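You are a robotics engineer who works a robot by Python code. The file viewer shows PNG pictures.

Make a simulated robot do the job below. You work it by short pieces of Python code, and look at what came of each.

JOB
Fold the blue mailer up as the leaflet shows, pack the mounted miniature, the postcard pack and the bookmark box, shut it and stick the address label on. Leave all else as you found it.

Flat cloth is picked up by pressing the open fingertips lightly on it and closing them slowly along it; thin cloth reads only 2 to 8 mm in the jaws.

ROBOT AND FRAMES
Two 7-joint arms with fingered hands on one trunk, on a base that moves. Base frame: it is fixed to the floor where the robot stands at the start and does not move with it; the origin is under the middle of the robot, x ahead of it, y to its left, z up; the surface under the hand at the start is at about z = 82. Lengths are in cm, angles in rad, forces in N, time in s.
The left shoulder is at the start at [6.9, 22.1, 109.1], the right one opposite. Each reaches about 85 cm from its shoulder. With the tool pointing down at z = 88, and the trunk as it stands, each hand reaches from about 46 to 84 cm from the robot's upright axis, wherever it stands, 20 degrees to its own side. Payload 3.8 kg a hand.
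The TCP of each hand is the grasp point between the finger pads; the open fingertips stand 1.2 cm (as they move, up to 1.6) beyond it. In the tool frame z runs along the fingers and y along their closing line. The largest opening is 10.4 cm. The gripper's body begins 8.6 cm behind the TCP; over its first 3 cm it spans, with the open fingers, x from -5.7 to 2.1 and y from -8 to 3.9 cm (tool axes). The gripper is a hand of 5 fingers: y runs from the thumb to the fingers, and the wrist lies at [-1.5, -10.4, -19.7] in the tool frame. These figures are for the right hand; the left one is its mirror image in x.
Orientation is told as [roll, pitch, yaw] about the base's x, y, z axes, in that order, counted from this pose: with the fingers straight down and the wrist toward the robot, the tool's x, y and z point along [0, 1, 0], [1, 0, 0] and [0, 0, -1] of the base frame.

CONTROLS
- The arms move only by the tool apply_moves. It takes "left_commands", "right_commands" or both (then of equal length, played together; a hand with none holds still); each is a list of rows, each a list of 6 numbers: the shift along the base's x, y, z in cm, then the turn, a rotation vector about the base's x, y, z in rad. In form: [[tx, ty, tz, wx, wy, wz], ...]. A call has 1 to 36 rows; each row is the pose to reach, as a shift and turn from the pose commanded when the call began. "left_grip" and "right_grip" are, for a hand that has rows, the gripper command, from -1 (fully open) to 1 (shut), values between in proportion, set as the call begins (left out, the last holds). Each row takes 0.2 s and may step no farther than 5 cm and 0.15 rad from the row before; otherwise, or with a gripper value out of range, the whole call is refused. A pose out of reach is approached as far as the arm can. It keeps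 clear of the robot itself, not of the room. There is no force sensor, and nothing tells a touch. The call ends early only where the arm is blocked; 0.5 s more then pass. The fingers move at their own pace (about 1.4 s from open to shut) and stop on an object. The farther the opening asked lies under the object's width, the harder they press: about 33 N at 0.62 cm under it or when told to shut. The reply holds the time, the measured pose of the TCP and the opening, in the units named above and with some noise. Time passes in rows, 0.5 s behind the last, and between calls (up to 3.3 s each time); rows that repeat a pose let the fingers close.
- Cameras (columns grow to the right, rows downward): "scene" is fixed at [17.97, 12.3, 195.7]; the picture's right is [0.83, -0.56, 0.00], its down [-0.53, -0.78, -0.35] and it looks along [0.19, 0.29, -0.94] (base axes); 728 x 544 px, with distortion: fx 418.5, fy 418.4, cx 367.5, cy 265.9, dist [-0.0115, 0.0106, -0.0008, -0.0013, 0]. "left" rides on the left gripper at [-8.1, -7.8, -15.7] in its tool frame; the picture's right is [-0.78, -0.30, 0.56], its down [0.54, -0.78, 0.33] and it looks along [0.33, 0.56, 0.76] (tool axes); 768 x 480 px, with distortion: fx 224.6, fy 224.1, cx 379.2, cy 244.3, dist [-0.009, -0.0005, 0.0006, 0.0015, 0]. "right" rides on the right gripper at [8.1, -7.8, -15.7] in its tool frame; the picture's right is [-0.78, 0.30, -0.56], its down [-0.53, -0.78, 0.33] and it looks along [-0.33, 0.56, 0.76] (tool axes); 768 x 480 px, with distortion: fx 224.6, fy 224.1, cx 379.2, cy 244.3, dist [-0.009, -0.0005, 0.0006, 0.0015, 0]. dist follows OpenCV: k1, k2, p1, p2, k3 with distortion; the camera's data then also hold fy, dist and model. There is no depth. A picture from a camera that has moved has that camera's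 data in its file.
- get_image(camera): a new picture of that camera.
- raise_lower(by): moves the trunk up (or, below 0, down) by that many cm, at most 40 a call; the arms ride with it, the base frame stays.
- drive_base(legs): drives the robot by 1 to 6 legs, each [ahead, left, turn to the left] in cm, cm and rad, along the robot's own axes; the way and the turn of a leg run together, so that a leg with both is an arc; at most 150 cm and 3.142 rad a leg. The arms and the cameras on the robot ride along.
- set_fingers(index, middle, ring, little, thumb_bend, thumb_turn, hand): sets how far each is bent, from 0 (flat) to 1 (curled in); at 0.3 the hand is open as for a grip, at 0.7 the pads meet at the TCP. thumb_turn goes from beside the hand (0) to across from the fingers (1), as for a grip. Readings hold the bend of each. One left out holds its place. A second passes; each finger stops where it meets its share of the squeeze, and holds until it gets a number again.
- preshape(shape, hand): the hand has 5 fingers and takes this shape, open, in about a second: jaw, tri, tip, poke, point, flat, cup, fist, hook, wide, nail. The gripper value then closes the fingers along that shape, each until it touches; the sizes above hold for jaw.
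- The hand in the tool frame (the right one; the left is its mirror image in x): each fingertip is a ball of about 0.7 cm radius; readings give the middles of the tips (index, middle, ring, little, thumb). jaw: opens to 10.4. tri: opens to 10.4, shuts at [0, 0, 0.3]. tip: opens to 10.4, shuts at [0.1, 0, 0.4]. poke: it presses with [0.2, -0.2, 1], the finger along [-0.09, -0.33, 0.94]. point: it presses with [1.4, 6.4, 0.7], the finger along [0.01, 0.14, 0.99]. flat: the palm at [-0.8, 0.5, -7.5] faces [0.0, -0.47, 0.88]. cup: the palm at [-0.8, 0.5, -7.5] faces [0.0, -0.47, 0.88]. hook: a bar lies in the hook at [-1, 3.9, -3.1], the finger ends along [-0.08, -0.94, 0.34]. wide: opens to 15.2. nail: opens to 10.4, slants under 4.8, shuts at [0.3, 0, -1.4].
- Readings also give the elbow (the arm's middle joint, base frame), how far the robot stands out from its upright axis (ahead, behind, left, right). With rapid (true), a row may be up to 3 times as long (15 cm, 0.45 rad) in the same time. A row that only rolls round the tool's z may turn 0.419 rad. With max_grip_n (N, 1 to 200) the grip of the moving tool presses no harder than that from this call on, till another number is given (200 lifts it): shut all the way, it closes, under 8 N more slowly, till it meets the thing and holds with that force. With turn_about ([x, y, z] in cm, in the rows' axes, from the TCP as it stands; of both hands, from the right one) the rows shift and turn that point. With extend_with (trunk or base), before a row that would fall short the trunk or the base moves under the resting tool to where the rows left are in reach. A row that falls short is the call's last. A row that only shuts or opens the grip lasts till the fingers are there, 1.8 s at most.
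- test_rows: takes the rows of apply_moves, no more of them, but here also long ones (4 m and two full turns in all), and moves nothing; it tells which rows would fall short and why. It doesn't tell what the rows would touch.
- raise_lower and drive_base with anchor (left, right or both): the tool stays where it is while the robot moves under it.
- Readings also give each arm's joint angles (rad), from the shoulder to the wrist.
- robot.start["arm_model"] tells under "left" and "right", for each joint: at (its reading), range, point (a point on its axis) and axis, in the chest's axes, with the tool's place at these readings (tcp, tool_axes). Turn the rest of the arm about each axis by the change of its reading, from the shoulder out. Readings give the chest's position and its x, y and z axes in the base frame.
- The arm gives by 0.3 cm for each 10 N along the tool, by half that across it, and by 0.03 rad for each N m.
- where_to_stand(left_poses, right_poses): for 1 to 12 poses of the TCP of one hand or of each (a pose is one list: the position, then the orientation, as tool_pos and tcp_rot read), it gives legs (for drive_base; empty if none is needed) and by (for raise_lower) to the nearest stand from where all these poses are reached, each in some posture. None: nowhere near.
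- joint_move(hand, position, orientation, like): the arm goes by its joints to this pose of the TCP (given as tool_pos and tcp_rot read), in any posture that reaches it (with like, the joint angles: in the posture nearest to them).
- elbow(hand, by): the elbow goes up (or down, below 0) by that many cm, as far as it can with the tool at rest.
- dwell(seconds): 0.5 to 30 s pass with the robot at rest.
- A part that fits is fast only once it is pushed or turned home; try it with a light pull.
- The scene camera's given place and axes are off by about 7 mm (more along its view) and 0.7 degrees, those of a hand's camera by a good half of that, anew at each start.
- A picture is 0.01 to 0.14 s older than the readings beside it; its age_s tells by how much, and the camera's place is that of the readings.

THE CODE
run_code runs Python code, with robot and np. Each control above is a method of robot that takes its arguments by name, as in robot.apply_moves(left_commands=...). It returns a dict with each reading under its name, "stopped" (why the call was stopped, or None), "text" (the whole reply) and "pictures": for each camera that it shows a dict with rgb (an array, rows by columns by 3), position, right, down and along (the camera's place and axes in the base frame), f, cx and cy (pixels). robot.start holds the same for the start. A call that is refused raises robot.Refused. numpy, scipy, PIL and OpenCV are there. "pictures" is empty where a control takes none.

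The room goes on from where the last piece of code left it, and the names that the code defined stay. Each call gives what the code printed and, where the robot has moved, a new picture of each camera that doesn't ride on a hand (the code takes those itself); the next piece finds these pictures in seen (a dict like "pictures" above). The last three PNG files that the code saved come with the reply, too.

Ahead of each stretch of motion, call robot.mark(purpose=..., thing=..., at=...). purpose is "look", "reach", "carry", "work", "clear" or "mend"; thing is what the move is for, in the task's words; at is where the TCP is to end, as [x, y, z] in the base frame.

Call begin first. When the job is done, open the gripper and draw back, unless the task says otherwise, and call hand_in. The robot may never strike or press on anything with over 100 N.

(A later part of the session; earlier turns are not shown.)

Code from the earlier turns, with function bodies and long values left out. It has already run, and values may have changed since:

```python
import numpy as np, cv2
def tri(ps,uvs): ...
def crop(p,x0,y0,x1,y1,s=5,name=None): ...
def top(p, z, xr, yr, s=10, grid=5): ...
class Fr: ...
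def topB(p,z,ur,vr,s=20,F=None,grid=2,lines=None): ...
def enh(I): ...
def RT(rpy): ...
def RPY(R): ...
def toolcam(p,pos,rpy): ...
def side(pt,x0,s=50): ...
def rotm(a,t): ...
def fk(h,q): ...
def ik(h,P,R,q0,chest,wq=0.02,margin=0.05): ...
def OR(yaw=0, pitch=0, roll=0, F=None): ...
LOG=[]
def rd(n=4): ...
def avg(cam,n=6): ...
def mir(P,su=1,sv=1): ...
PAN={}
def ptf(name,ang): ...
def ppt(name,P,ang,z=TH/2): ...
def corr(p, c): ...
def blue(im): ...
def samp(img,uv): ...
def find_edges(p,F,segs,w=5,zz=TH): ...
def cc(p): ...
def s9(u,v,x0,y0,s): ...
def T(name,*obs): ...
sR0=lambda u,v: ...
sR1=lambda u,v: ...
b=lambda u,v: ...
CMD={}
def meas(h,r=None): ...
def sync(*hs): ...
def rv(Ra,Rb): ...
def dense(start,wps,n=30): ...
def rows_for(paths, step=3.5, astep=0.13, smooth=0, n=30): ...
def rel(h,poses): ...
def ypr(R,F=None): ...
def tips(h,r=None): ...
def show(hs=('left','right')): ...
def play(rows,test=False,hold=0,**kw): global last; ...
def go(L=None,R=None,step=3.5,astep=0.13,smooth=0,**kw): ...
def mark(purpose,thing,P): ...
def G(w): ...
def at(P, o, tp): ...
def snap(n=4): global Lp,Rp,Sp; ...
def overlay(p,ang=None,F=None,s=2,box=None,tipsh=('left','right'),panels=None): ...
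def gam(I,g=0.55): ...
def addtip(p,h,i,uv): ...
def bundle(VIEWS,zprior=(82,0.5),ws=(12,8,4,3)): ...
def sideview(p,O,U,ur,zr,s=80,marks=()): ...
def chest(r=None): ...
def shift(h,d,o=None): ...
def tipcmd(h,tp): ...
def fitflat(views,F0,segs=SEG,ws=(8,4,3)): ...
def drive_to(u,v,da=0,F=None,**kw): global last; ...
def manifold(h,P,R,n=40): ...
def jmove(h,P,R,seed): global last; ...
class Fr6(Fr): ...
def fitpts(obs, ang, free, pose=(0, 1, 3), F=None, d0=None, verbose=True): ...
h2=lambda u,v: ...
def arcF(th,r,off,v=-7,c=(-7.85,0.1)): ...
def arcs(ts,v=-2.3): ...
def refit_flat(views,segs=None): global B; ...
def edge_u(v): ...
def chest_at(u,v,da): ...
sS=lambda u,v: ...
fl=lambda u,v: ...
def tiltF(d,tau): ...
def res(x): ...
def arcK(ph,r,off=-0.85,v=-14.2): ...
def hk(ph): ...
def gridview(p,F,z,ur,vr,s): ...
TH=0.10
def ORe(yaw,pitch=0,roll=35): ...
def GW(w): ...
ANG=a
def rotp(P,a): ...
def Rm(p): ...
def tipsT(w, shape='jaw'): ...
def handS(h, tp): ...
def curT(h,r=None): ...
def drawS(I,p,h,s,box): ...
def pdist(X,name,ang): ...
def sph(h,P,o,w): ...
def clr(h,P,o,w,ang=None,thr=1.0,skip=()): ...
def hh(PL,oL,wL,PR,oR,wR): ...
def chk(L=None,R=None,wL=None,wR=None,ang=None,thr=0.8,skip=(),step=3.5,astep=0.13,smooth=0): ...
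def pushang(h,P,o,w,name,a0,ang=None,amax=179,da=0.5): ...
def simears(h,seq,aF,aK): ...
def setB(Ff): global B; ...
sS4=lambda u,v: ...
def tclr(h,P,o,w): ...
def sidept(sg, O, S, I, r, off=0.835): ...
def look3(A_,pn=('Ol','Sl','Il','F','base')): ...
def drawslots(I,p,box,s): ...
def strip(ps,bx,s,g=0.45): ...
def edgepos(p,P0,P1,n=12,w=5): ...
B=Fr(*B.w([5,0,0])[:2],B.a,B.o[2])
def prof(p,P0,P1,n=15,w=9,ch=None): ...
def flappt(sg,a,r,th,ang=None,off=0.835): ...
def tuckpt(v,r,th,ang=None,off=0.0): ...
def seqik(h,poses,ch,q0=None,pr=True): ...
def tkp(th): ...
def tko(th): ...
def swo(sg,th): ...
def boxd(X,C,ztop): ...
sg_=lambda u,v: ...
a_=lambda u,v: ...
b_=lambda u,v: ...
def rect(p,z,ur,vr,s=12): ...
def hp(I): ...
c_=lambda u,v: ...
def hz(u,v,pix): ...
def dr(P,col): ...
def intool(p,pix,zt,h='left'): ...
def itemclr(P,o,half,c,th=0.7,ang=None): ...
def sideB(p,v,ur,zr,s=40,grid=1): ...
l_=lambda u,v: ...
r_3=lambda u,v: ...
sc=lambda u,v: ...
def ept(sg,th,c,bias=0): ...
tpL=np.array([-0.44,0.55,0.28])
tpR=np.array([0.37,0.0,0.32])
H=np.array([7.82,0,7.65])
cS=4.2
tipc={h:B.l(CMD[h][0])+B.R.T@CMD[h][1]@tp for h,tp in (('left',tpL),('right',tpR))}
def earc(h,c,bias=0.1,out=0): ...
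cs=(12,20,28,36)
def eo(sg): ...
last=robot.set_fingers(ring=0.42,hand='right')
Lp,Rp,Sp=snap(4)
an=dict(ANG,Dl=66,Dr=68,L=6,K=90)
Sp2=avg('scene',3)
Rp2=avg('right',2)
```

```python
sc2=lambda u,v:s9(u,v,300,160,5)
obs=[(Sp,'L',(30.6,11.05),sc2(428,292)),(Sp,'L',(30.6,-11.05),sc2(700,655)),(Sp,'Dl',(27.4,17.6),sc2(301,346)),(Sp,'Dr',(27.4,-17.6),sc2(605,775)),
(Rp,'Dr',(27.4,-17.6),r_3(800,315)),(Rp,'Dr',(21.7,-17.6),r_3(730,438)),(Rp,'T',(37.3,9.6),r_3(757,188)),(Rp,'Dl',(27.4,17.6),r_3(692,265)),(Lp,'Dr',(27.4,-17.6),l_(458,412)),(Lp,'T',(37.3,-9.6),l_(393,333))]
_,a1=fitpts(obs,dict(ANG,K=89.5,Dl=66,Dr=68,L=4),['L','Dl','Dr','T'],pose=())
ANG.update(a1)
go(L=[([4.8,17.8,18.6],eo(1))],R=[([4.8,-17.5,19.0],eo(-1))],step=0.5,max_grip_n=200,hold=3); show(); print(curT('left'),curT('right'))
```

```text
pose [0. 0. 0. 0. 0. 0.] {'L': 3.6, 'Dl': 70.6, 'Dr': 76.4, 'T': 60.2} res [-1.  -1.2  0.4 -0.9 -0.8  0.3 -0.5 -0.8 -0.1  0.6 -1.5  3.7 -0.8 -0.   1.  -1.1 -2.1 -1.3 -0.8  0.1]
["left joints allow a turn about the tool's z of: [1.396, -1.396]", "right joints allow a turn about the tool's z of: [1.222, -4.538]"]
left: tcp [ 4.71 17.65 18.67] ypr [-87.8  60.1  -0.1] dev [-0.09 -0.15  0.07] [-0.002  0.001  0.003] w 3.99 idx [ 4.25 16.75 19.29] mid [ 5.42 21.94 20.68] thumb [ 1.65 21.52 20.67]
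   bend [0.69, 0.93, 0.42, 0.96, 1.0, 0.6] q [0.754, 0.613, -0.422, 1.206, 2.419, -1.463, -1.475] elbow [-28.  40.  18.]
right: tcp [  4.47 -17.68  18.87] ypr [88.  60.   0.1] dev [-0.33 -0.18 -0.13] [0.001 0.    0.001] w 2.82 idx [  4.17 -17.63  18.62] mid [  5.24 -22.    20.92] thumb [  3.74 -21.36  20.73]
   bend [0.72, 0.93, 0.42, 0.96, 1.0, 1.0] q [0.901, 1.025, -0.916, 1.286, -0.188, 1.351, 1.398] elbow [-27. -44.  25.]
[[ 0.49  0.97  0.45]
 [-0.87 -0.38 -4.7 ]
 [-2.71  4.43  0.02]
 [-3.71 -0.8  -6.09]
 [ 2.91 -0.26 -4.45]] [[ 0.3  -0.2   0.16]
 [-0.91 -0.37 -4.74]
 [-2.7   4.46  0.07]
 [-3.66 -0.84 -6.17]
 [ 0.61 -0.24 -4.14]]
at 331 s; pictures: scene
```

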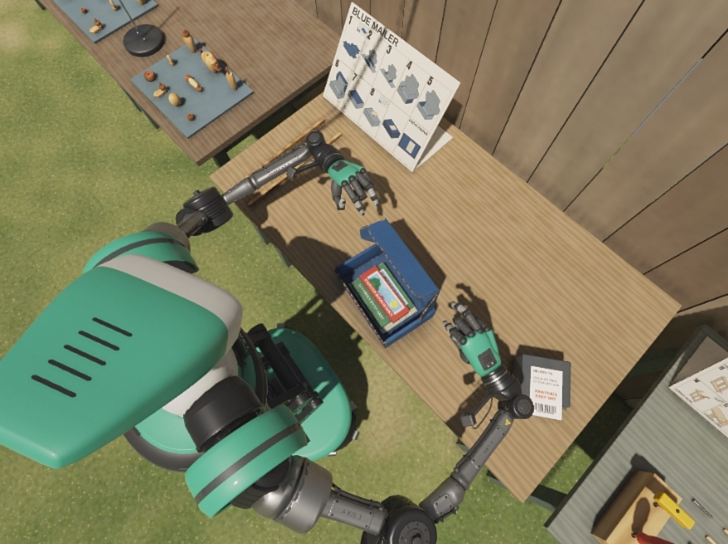

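```python
TP={h:curT(h)*([-1,1,1] if h=='left' else [1,1,1]) for h in ('left','right')}
def hookpose(h,c,ar,gap=0.0,th=94,vout=0):
    sg=1 if h=='left' else -1; o=eo(sg); Ro=B.R.T@o
    an=dict(ANG,K=90,L=c); ring=ppt('L',(15.35+ar,0),an,z=TH/2-0.835-gap)[0]
    P=ring-Ro@TP[h][2]; idx=P+Ro@TP[h][0]
    Rl,t=ptf('L',an); d=((idx-t)@Rl)[2]-TH/2
    P[1]+=sg*(11.05+0.835-0.1-d*np.tan(np.radians(th-90))+vout)-idx[1]
    return P,o
def arf(c): return np.interp(c,[3,58],[13.2,9.9])
for c in (3,15,30,45,58):
    for h,k in (('left','Dl'),('right','Dr')):
        P,o=hookpose(h,c,arf(c)); an=dict(ANG,K=90,L=c,Dl=93,Dr=93); Rq,t=ptf(k,an)
        print(c,h,np.round(P,1),'idx on flap',np.round((P+B.R.T@o@TP[h][0]-t)@Rq,1),'ring v',round((P+B.R.T@o@TP[h][2])[1],1),clr(h,P,o,curT(h),an,1.0))
Ls=[hookpose('left',3,13.2,0.6,vout=3),hookpose('left',3,13.2,0.5)]+[hookpose('left',c,arf(c)) for c in (8,16,24,32,40,49,58)]
Rs=[hookpose('right',3,13.2,0.6,vout=3.5),hookpose('right',3,13.2,0.5)]+[hookpose('right',c,arf(c)) for c in (8,16,24,32,40,49,58)]
chk(L=Ls[:2],R=Rs[:2],step=[2,0.8])
go(L=Ls,R=Rs,test=True);
```

```text
3 left [ 5.1 12.5 17. ] idx on flap [25.5 13.6 -0.6] ring v 10.4 ['L:RINGtip -0.00', 'T:ring 0.43', 'Dl:IDXtip -0.15']
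3 right [  5.1 -11.7  17. ] idx on flap [ 24.6 -13.5  -0.6] ring v -9.5 ['L:RINGtip -0.00', 'T:ring 0.13', 'Dr:IDXtip -0.14']
15 left [ 2.5 12.5 16.1] idx on flap [25.6 14.1 -0.6] ring v 10.3 ['L:RINGtip 0.00', 'Dl:IDXtip -0.16']
15 right [  2.5 -11.6  16.1] idx on flap [ 24.7 -14.2  -0.6] ring v -9.4 ['L:RINGtip 0.00', 'T:ring 0.77', 'Dr:IDXtip -0.16']
30 left [-0.1 12.4 14.3] idx on flap [25.8 14.6 -0.6] ring v 10.3 ['L:RINGtip -0.00', 'Dl:IDXtip -0.16']
30 right [ -0.1 -11.6  14.3] idx on flap [ 24.9 -14.9  -0.6] ring v -9.4 ['L:RINGtip -0.00', 'Dr:idx -0.18']
45 left [-2.  12.4 12. ] idx on flap [26.1 14.8 -0.6] ring v 10.3 ['L:RINGtip 0.00', 'Dl:IDXtip -0.17']
45 right [ -2.  -11.5  12. ] idx on flap [ 25.3 -15.2  -0.6] ring v -9.3 ['L:RINGtip 0.00', 'Dr:idx -0.21']
58 left [-3.  12.4  9.8] idx on flap [26.3 14.6 -0.6] ring v 10.3 ['L:RINGtip 0.00', 'Dl:IDXtip -0.16']
58 right [ -3.  -11.5   9.8] idx on flap [ 25.7 -15.3  -0.6] ring v -9.3 ['L:RINGtip 0.00', 'Dr:idx -0.22']
 0 L[ 5.4 16.4 17.6]  []  R[  5.4 -16.   17.8]  []   
 1 L[ 5.7 15.3 17.1]  []  R[  5.7 -14.9  17.1]  []   
 2 L[ 5.7 14.6 17.1]  []  R[  5.7 -14.1  17.1]  ['L:RINGtip 0.76', 'Dr:RINGtip 0.76']   
 3 L[ 5.7 13.9 17.1]  ['L:RINGtip 0.67', 'Dl:IDXtip 0.31']  R[  5.7 -13.3  17.1]  ['L:RINGtip 0.50', 'Dr:RINGtip 0.50']   
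 4 L[ 5.6 13.2 17.1]  ['L:RINGtip 0.48', 'Dl:IDXtip -0.34']  R[  5.6 -12.5  17.1]  ['L:RINGtip 0.48', 'T:ring 0.79', 'Dr:IDXtip 0.05']   
 5 L[ 5.6 12.5 17.1]  ['L:RINGtip 0.46', 'Dl:idx -0.84']  R[  5.6 -11.7  17.1]  ['L:RINGtip 0.46', 'T:ring 0.56', 'Dr:IDXtip -0.73']   
left [ 0.69  0.33 -0.16  1.21  2.05 -1.54 -1.38]
right [ 0.91  0.92 -0.96  1.31 -0.23  1.23  1.38]
6 rows: every row is in reach
left fingertips at the last pose, as now bent (base frame): [[35.6, 49.5, 92.6], [37.0, 54.7, 93.9], [39.0, 48.3, 95.7], [39.7, 56.2, 94.3], [33.2, 54.3, 93.9]]
right fingertips at the last pose, as now bent (base frame): [[35.7, 26.5, 91.6], [36.8, 22.1, 93.9], [38.8, 28.5, 95.7], [39.5, 20.5, 94.3], [35.3, 22.8, 93.7]]
at 331 s; pictures: scene
```

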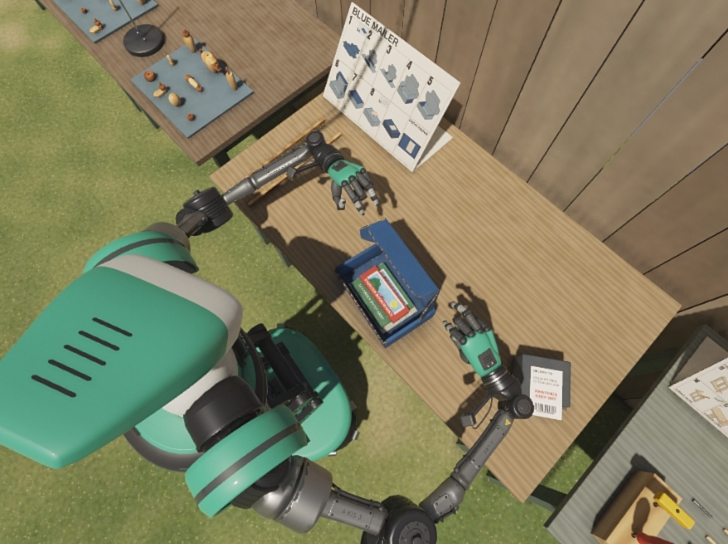

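```python
VO={'left':0.08,'right':0.2}
hp_=lambda h,c,gap=0,vout=0: hookpose(h,c,arf(c),gap,93,VO[h]+vout)
mark('work','mailer: hold dust flaps in and lower the lid',hp_('left',58)[0])
go(L=[hp_('left',3,0.7,2.6),hp_('left',3,0.5),hp_('left',8),hp_('left',15)],R=[hp_('right',3,0.7,3.2),hp_('right',3,0.5),hp_('right',8),hp_('right',15)],step=[2,0.8,0.8,0.8]); show()
Lp,Rp,Sp=snap(4)
an=dict(ANG,Dl=93,Dr=93,L=15,K=90)
gam(overlay(Lp,an,B,3,(280,100,700,400),panels=['L','Dl','T','Dr','Ol','K','Or','F']),0.7).save('L.png');gam(overlay(Rp,an,B,3,(100,150,500,430),panels=['L','Dl','T','Dr','Ol','Or','K','F']),0.7).save('R.png');gam(overlay(Sp,an,B,5,(300,160,500,380),panels=['L','Dl','T','Dr','Ol','Or','F']),0.7).save('S.png')
```

```text
["left joints allow a turn about the tool's z of: [1.745, -1.222]", "right joints allow a turn about the tool's z of: [1.222, -4.538]"]
left: tcp [ 2.33 12.58 16.2 ] ypr [-87.8  60.2  -0.2] dev [-0.21 -0.01  0.11] [-0.004  0.001  0.001] w 3.94 idx [ 1.77 11.88 16.79] mid [ 3.05 16.87 18.2 ] thumb [-0.72 16.46 18.19]
   bend [0.7, 0.93, 0.42, 0.96, 1.0, 0.6] q [0.644, 0.607, -0.471, 1.367, 2.414, -1.321, -1.51] elbow [-29.  40.  16.]
right: tcp [  2.44 -12.07  16.17] ypr [87.9 60.   0.1] dev [-0.11 -0.21  0.08] [ 0.001  0.    -0.001] w 2.77 idx [  2.16 -12.09  15.77] mid [  3.2  -16.39  18.22] thumb [  1.72 -15.73  17.91]
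   bend [0.72, 0.93, 0.42, 0.96, 1.0, 1.0] q [0.831, 1.019, -0.962, 1.449, -0.175, 1.189, 1.314] elbow [-28. -44.  25.]
at 334 s; pictures: scene, L.png, R.png, S.png
```

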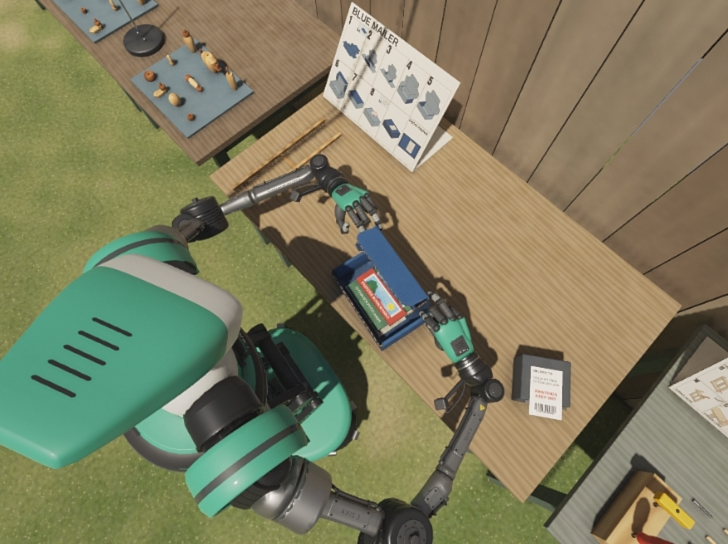

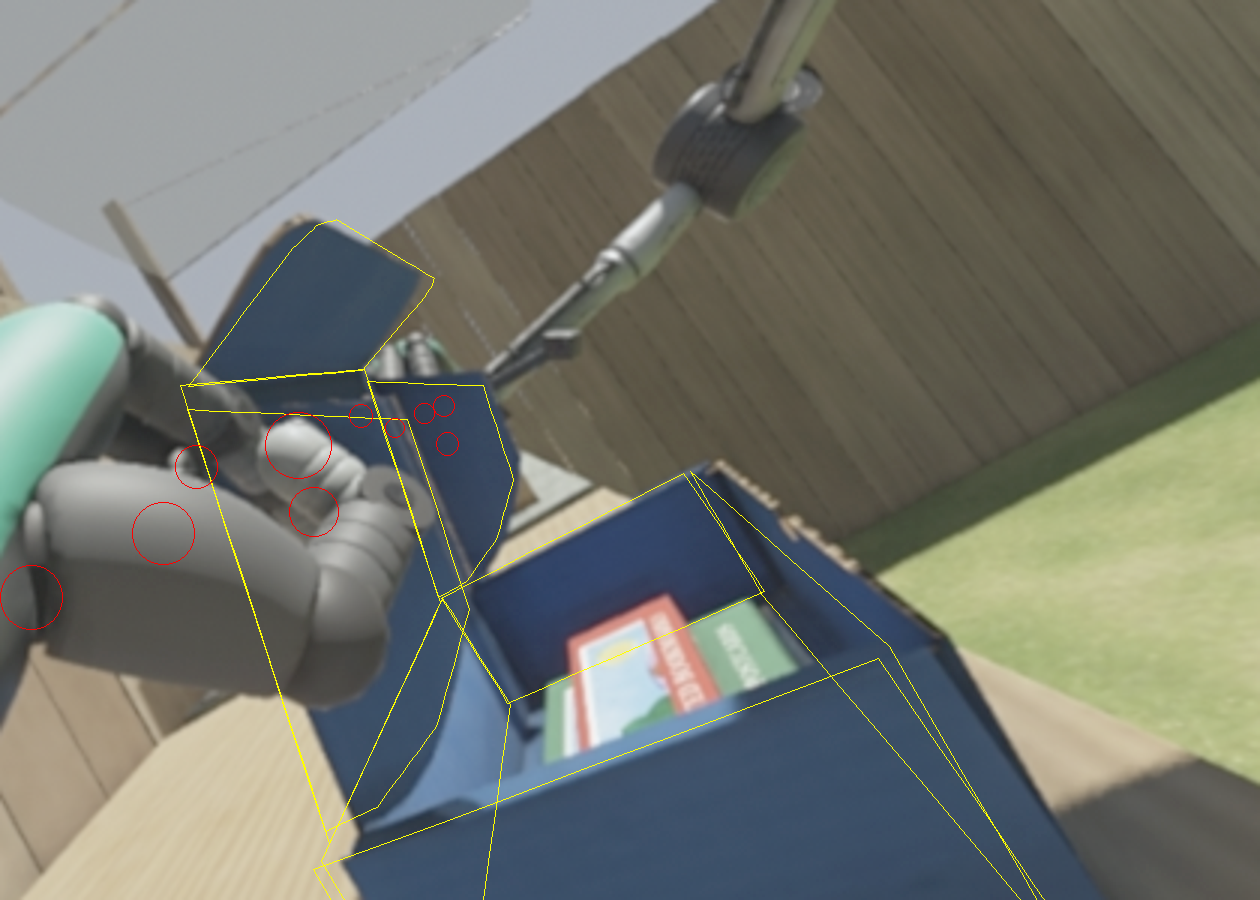

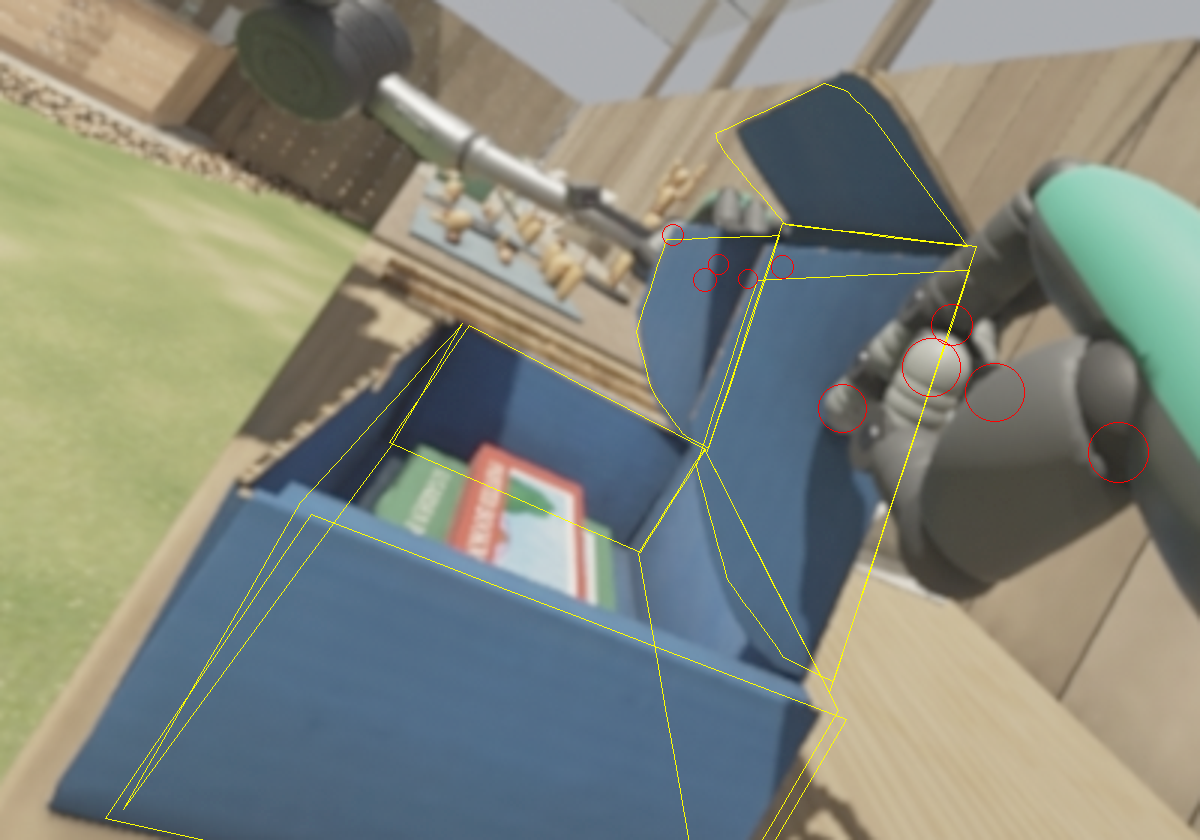

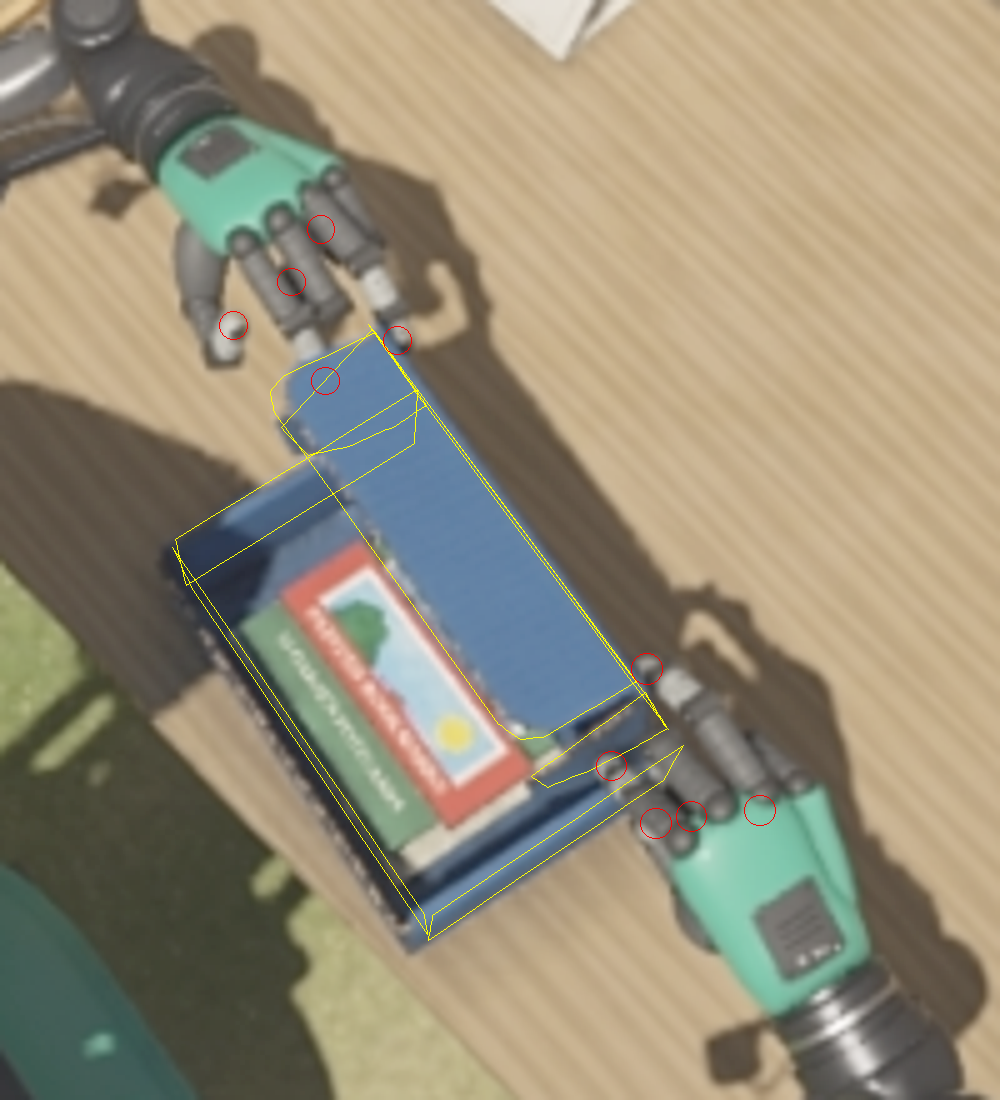

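```python
obs=[(Lp,'Ol',(7.8,19.85),l_(347,862)),(Lp,'Ol',(-7.8,19.85),l_(932,652)),(Lp,'Dr',(27.4,-17.6),l_(488,373)),(Lp,'T',(37.3,-9.6),l_(432,275)),(Lp,'Dl',(27.4,17.6),l_(392,398)),(Lp,'F',(-15.35,-11.88),l_(716,462)),
(Rp,'Or',(-7.8,-12.25),r_3(48,808)),(Rp,'Or',(7.8,-19.85),r_3(822,708)),(Rp,'Or',(-7.8,-19.85),r_3(252,497)),(Rp,'Dr',(27.4,-17.6),r_3(762,248)),(Rp,'Dl',(27.4,17.6),r_3(678,224)),(Rp,'T',(37.3,9.6),r_3(735,127)),(Rp,'L',(30.6,-11.05),r_3(980,240)),
(Sp,'L',(30.6,11.05),sc2(380,324)),(Sp,'F',(-15.35,-11.88),sc2(410,952)),(Sp,'F',(-15.35,11.88),sc2(160,558))]
F1,a1=fitpts(obs,dict(ANG,K=90,Dl=93,Dr=93,L=10),['L','Dl','Dr','T'])
setB(F1); ANG.update(a1)
for h,k in (('left','Dl'),('right','Dr')):
    Rq,t=ptf(k,ANG); Rl,tl=ptf('L',ANG); print(h,'idx',np.round((B.l(tips(h)[0])-t)@Rq,2),'ring',np.round((B.l(tips(h)[2])-tl)@Rl,2),np.round(B.l(CMD[h][0]),2))
print('edge',[round(edge_u(v),1) for v in (-12,0,12)])
cN=ANG['L']
def arf(c): return np.interp(c,[cN,25,55],[12.5,10.8,8.4])
for c in (cN,18,25,35,45,55):
    for h,k in (('left','Dl'),('right','Dr')):
        P,o=hp_(h,c); an=dict(ANG,K=90,L=c,Dl=93,Dr=93); Rq,t=ptf(k,an)
        print(round(c),h,np.round(P,2),'idx on flap',np.round((P+B.R.T@o@TP[h][0]-t)@Rq,1),clr(h,P,o,curT(h),an,0.8,skip=('L','Dl','Dr')))
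```

```text
pose [-1.16 -0.1   0.   -0.35  0.    0.  ] {'L': 10.4, 'Dl': 82.6, 'Dr': 91.3, 'T': 60.4} res [-0.7 -3.1 -2.5 -5.3 -1.7 -0.6 -2.4 -0.7 -0.1 -0.5 -1.1 -0.8 -1.4 -1.  -2.1 -0.1  2.1 -1.7 -0.   1.7 -3.4  0.8 -2.6  0.7  0.8 -0.2 -1.7 -0.2 -1.1
 -4.6 -0.8  0.1]
left idx [25.22 14.3  -0.48] ring [27.8  10.6  -0.68] [ 3.62 12.72 16.09]
right idx [ 24.12 -13.85  -0.92] ring [27.73 -9.74 -0.9 ] [  3.78 -11.74  16.09]
edge [-8.8, -11.0, -13.2]
10 left [ 3.52 12.6  16.27] idx on flap [25.3 13.9 -0.8] []
10 right [  3.53 -11.88  16.27] idx on flap [ 24.4 -13.9  -0.9] ['T:ring 0.74']
18 left [ 2.17 12.59 15.13] idx on flap [24.9 14.3 -0.8] []
18 right [  2.18 -11.86  15.13] idx on flap [ 24.  -14.4  -0.9] []
25 left [ 1.16 12.57 13.96] idx on flap [24.6 14.5 -0.8] []
25 right [  1.16 -11.84  13.96] idx on flap [ 23.8 -14.7  -0.9] []
35 left [-0.09 12.56 12.49] idx on flap [24.6 14.7 -0.8] []
35 right [ -0.08 -11.82  12.49] idx on flap [ 23.8 -15.   -0.9] []
45 left [-0.95 12.56 10.92] idx on flap [24.6 14.7 -0.8] []
45 right [ -0.94 -11.81  10.92] idx on flap [ 23.8 -15.2  -0.9] []
55 left [-1.44 12.56  9.33] idx on flap [24.6 14.7 -0.8] []
55 right [ -1.43 -11.81   9.32] idx on flap [ 23.9 -15.3  -0.9] ['Or:IDXtip 0.51', 'Sr:IDXtip 0.46', 'Ir:IDXtip 0.48']
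at 334 s; pictures: none, as the robot has not moved
```

```python
VO={'left':-0.2,'right':-0.08}
cs=(14,19,25,31,37)
go(L=[hp_('left',c) for c in cs],R=[hp_('right',c) for c in cs],step=0.7); show()
Lp,Rp,Sp=snap(4)
an=dict(ANG,Dl=95,Dr=95,L=36,K=90)
gam(overlay(Lp,an,B,3,(280,100,700,400),panels=['L','Dl','T','Dr','Ol','K','Or','F']),0.7).save('L.png');gam(overlay(Rp,an,B,3,(100,150,500,430),panels=['L','Dl','T','Dr','Ol','Or','K','F']),0.7).save('R.png');gam(overlay(Sp,an,B,5,(300,160,500,380),panels=['L','Dl','T','Dr','Ol','Or','F']),0.7).save('S.png')
```

```text
["left joints allow a turn about the tool's z of: [1.745, -1.222]", "right joints allow a turn about the tool's z of: [1.396, -4.712]"]
left: tcp [-0.39 12.32 12.21] ypr [-87.7  60.2  -0.3] dev [-0.1   0.04  0.03] [-0.003  0.003 -0.001] w 3.78 idx [-1.01 11.92 12.37] mid [ 0.34 16.61 14.22] thumb [-3.43 16.21 14.21]
   bend [0.71, 0.93, 0.41, 0.96, 1.0, 0.6] q [0.487, 0.632, -0.44, 1.461, 2.41, -1.311, -1.581] elbow [-32.  40.  15.]
right: tcp [ -0.41 -11.69  12.13] ypr [88.2 60.2  0. ] dev [-0.13 -0.15 -0.05] [ 0.003 -0.     0.003] w 2.8 idx [ -0.74 -11.72  11.8 ] mid [  0.36 -16.02  14.17] thumb [ -1.12 -15.4   13.92]
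   bend [0.72, 0.93, 0.41, 0.96, 1.0, 1.0] q [0.689, 1.079, -0.96, 1.546, -0.138, 1.159, 1.183] elbow [-29. -45.  24.]
at 338 s; pictures: scene, L.png, R.png, S.png
```

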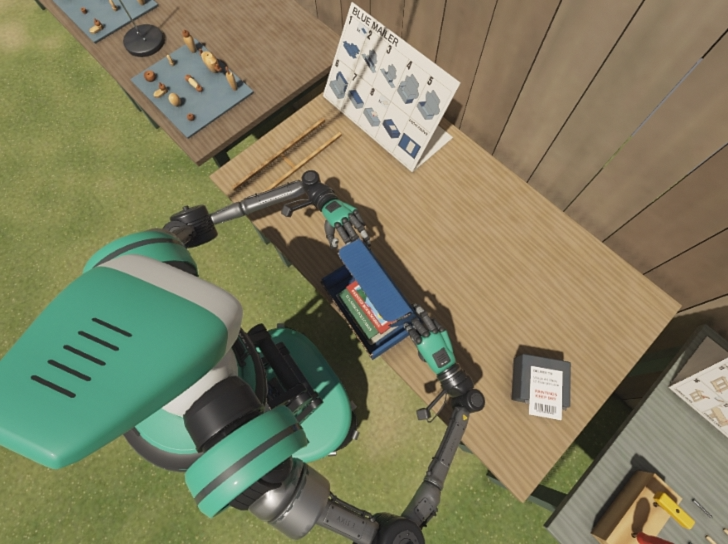

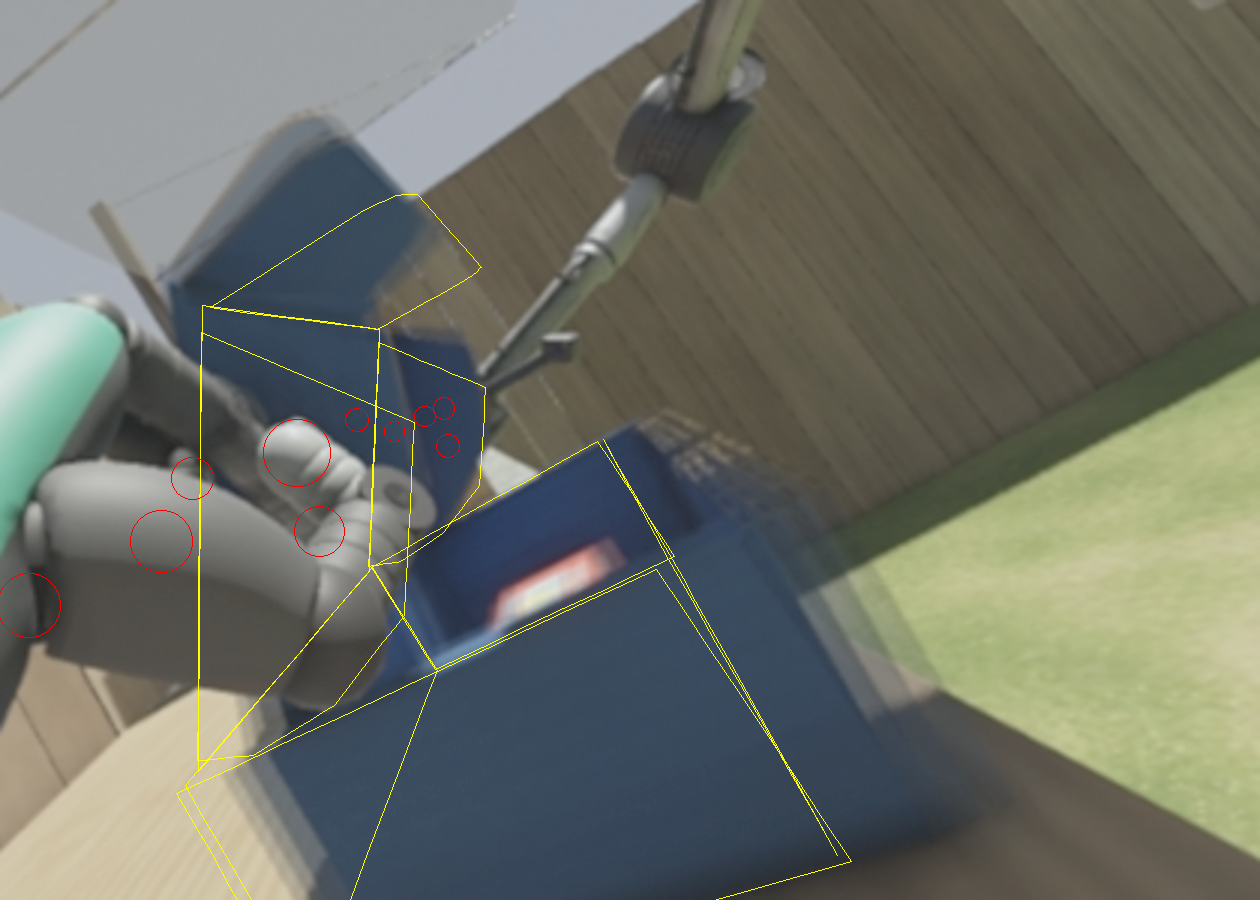

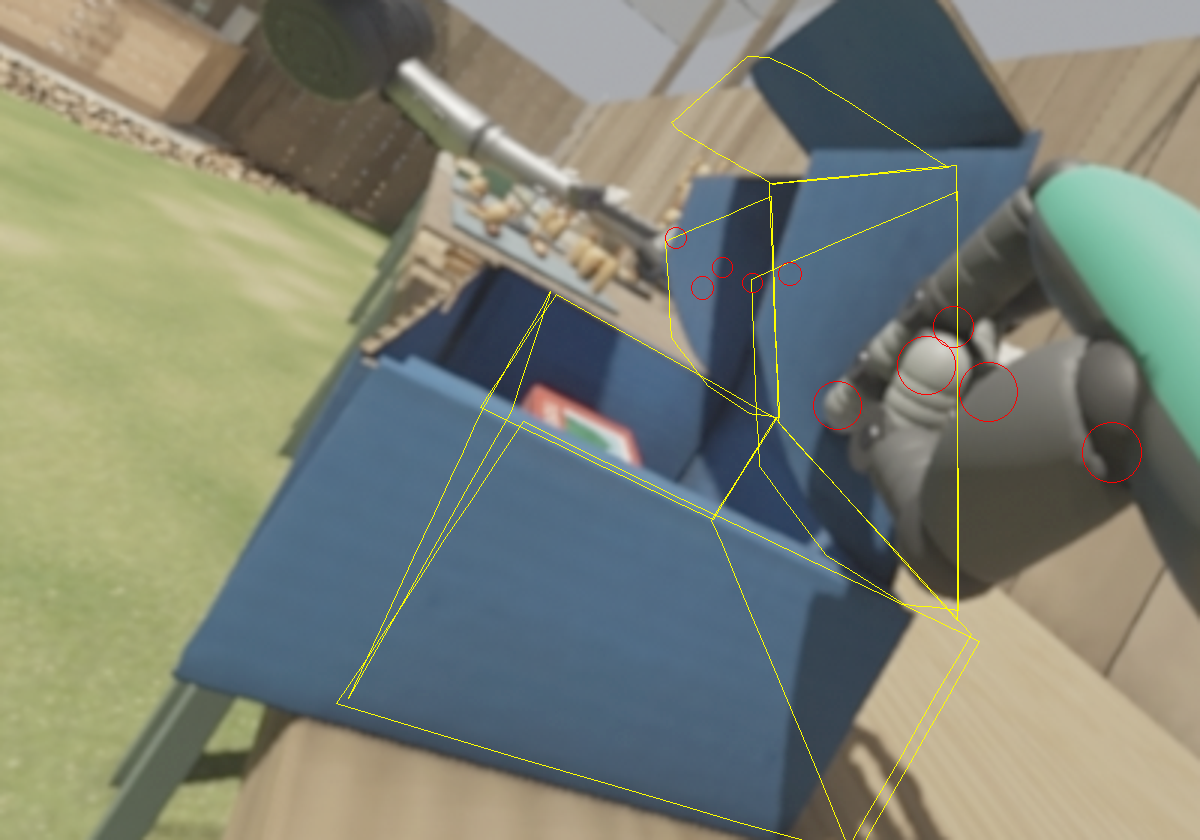

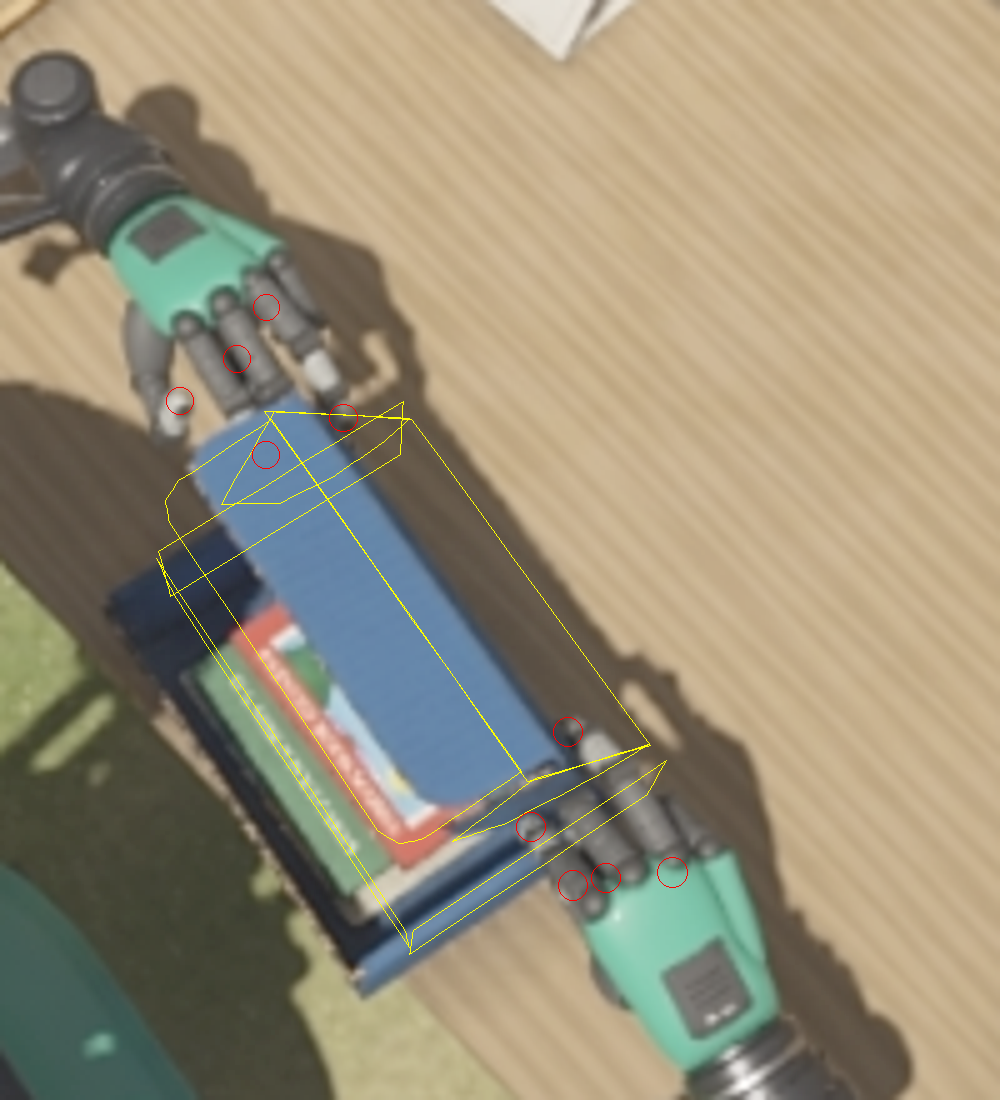

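```python
import inspect
Lp,Rp,Sp=snap(6)
gam(overlay(Lp,None,s=2),0.7).save('a.png'); gam(overlay(Rp,None,s=2),0.7).save('b.png'); gam(crop(Sp,280,140,480,330,5),0.7).save('c.png')
print(Lp['sd'],Rp['sd'])
```

```text
[0. 0. 0.] [0. 0. 0.]
at 338 s; pictures: a.png, b.png, c.png
```

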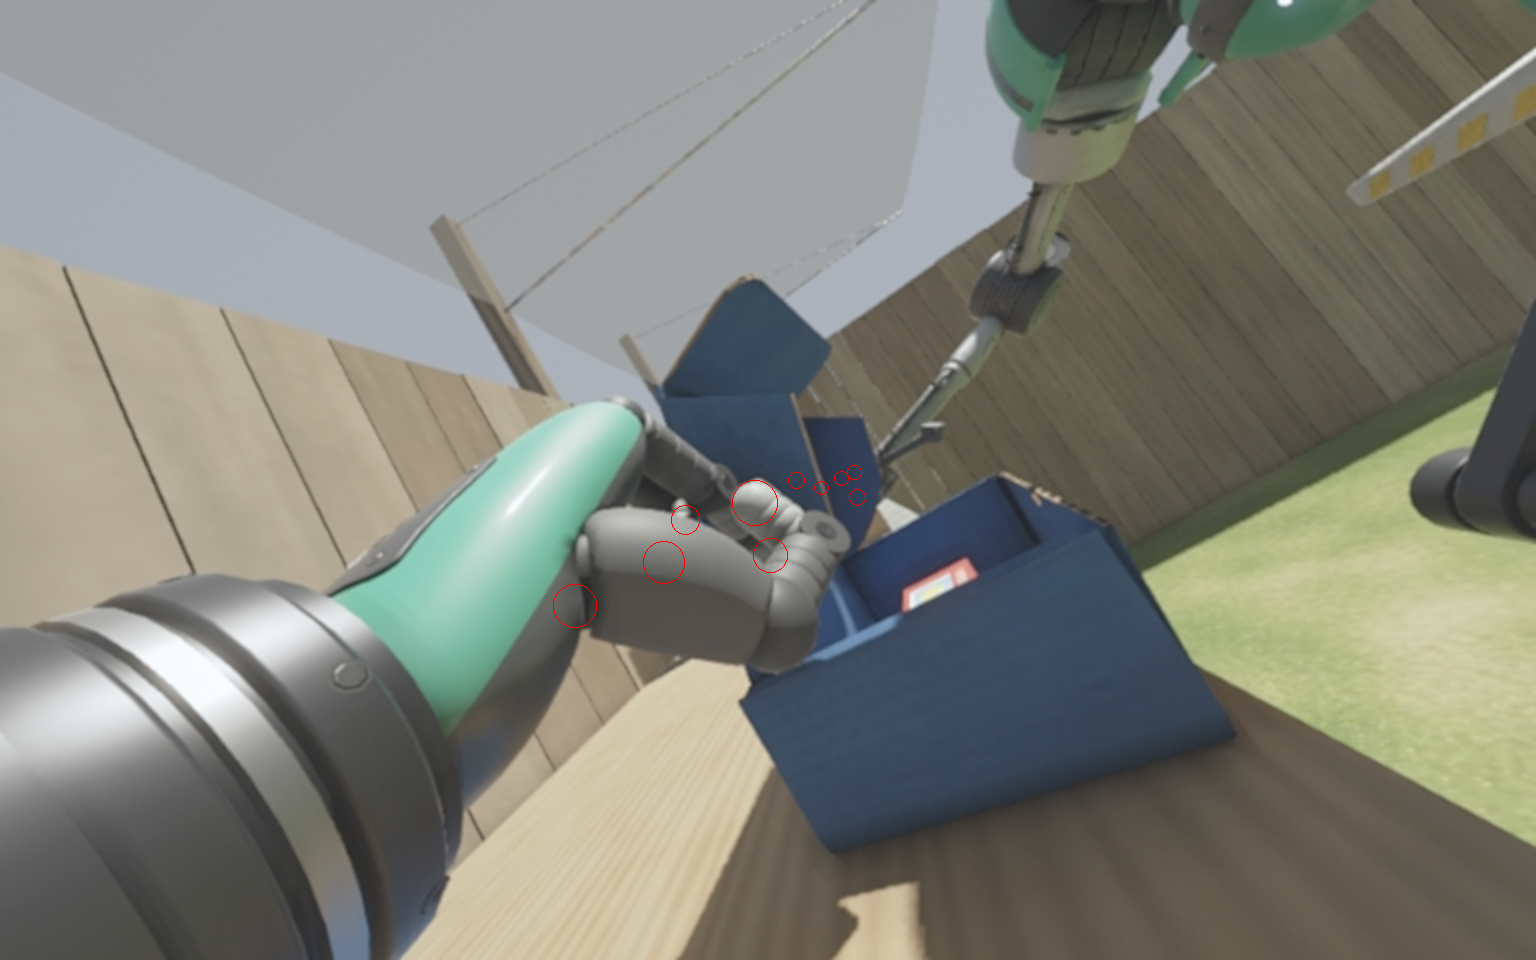

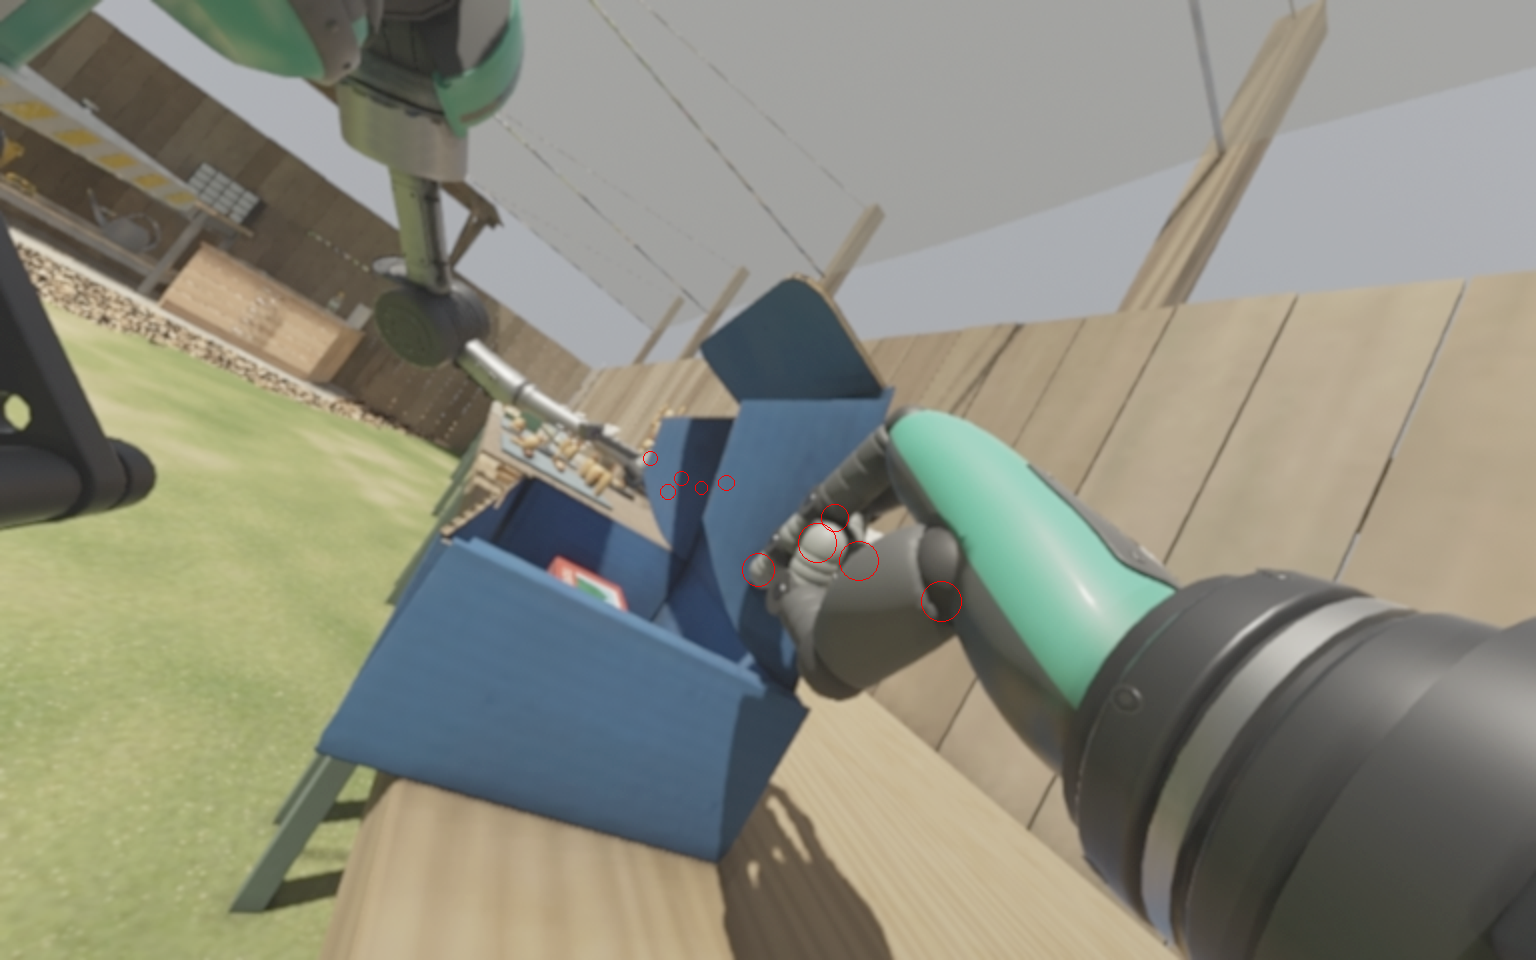

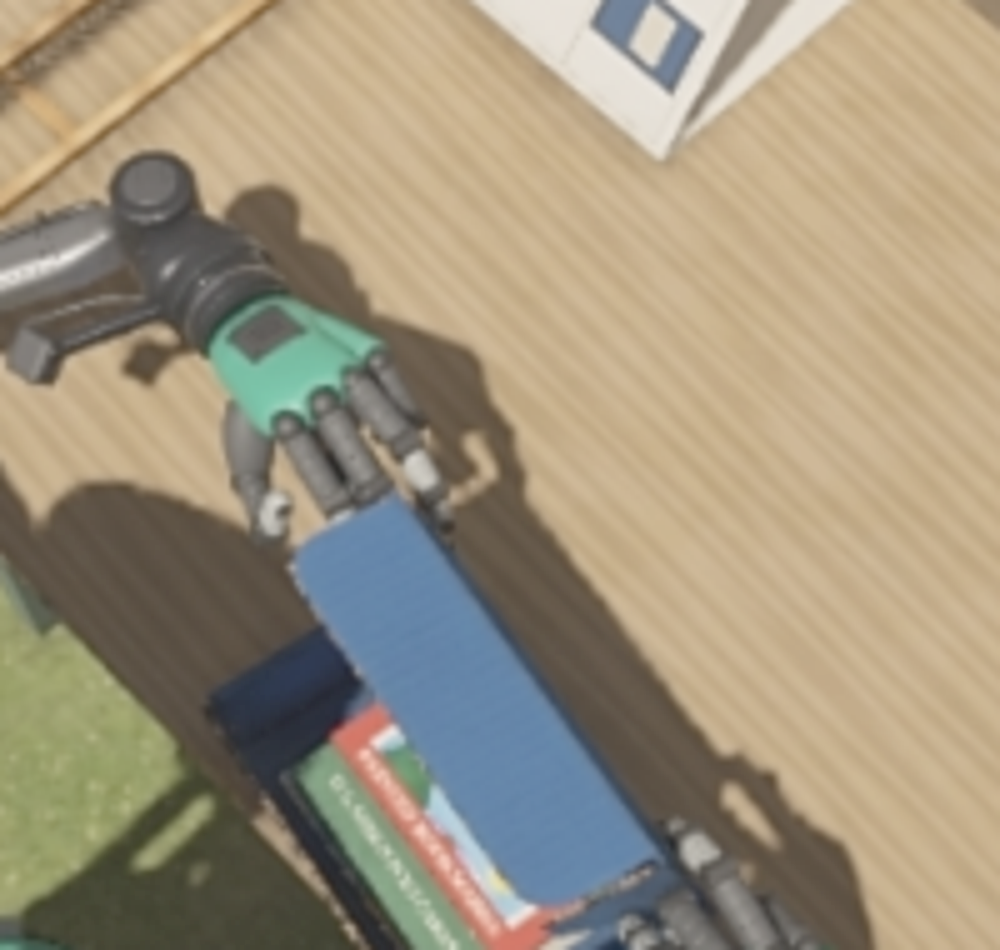

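```python
print({k:(v[0],v[1],v[2],v[3]) for k,v in PAN.items() if k in('base','F','K','L','T','Dl','Ol','Or','Sl','Il','Fel','Kel')})
print(h2(10,10))
obs=[(Lp,'base',(7.75,12.2),h2(834,852)),(Lp,'base',(-7.75,12.2),h2(1236,737)),(Rp,'base',(7.75,-12.2),h2(719,861)),(Rp,'base',(-7.75,-12.2),h2(316,748)),
(Rp,'L',(30.6,-11.05),h2(892,390)),(Lp,'L',(30.6,11.05),h2(662,398)),(Rp,'Dr',(27.4,-17.6),h2(740,402)),(Rp,'Dr',(21.7,-17.6),h2(703,520)),(Lp,'Dl',(27.4,17.6),h2(793,395))]
F1,A1=fitpts(obs,ANG,['L','Dl','Dr'],d0=[-3.5,0,0,0,0,0])
gam(overlay(Lp,A1,F1,s=2),0.7).save('a.png'); gam(overlay(Rp,A1,F1,s=2),0.7).save('b.png'); gam(overlay(Sp,A1,F1,s=5,box=(280,190,480,380)),0.7).save('c.png')
```

```text
{'base': (None, None, None, [(-7.75, -12.2), (7.75, -12.2), (7.75, 12.2), (-7.75, 12.2)]), 'F': ('base', (-7.75, 0), (0, 1), [(-7.75, -11.88), (-15.35, -11.88), (-15.35, 11.88), (-7.75, 11.88)]), 'K': ('base', (7.75, 0), (0, -1), [(7.75, -11.88), (15.35, -11.88), (15.35, 11.88), (7.75, 11.88)]), 'Fel': ('F', (0, 11.88), (1, 0), [(-8.1, 11.88), (-8.1, 19.2), (-13.55, 19.2), (-14.7, 16.9), (-15.0, 11.88)]), 'Kel': ('K', (0, 11.88), (1, 0), [(8.1, 11.88), (8.1, 19.2), (13.55, 19.2), (14.7, 16.9), (15.0, 11.88)]), 'Ol': ('base', (0, 12.2), (1, 0), [(-7.9, 12.2), (-7.9, 19.78), (7.9, 19.78), (7.9, 12.2)]), 'Sl': ('Ol', (0, 19.78), (1, 0), [(-7.45, 19.78), (-7.45, 20.4), (7.45, 20.4), (7.45, 19.78)]), 'Il': ('Sl', (0, 20.4), (1, 0), [(-7.45, 20.4), (-7.15, 27.7), (7.15, 27.7), (7.45, 20.4)]), 'Or': ('base', (0, -12.2), (-1, 0), [(-7.9, -12.2), (-7.9, -19.78), (7.9, -19.78), (7.9, -12.2)]), 'L': ('K', (15.35, 0), (0, -1), [(15.35, -11.05), (30.6, -11.05), (30.6, 11.05), (15.35, 11.05)]), 'T': ('L', (30.6, 0), (0, -1), [(30.6, -10.5), (36, -10.5), (37.05, -10.05), (37.5, -9), (37.5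, 9), (37.05, 10.05), (36, 10.5), (30.6, 10.5)]), 'Dl': ('L', (0, 11.05), (1, 0), [(15.7, 11.05), (16.3, 13.0), (18.5, 15.6), (21.7, 17.6), (27.4, 17.6), (29.8, 11.05)])}
(4.75, 4.75)
pose [-3.45 -0.43  0.    0.58  0.    0.  ] {'L': 15.2, 'Dl': 87.4, 'Dr': 105.1} res [-2.8  0.6 -0.4 -2.3 -2.4 -0.3 -0.9  0.2  0.  -0.9 -6.5 -8.5  0.5  2.5 -0.4  2.6  0.1 -0.3]
at 338 s; pictures: a.png, b.png, c.png
```

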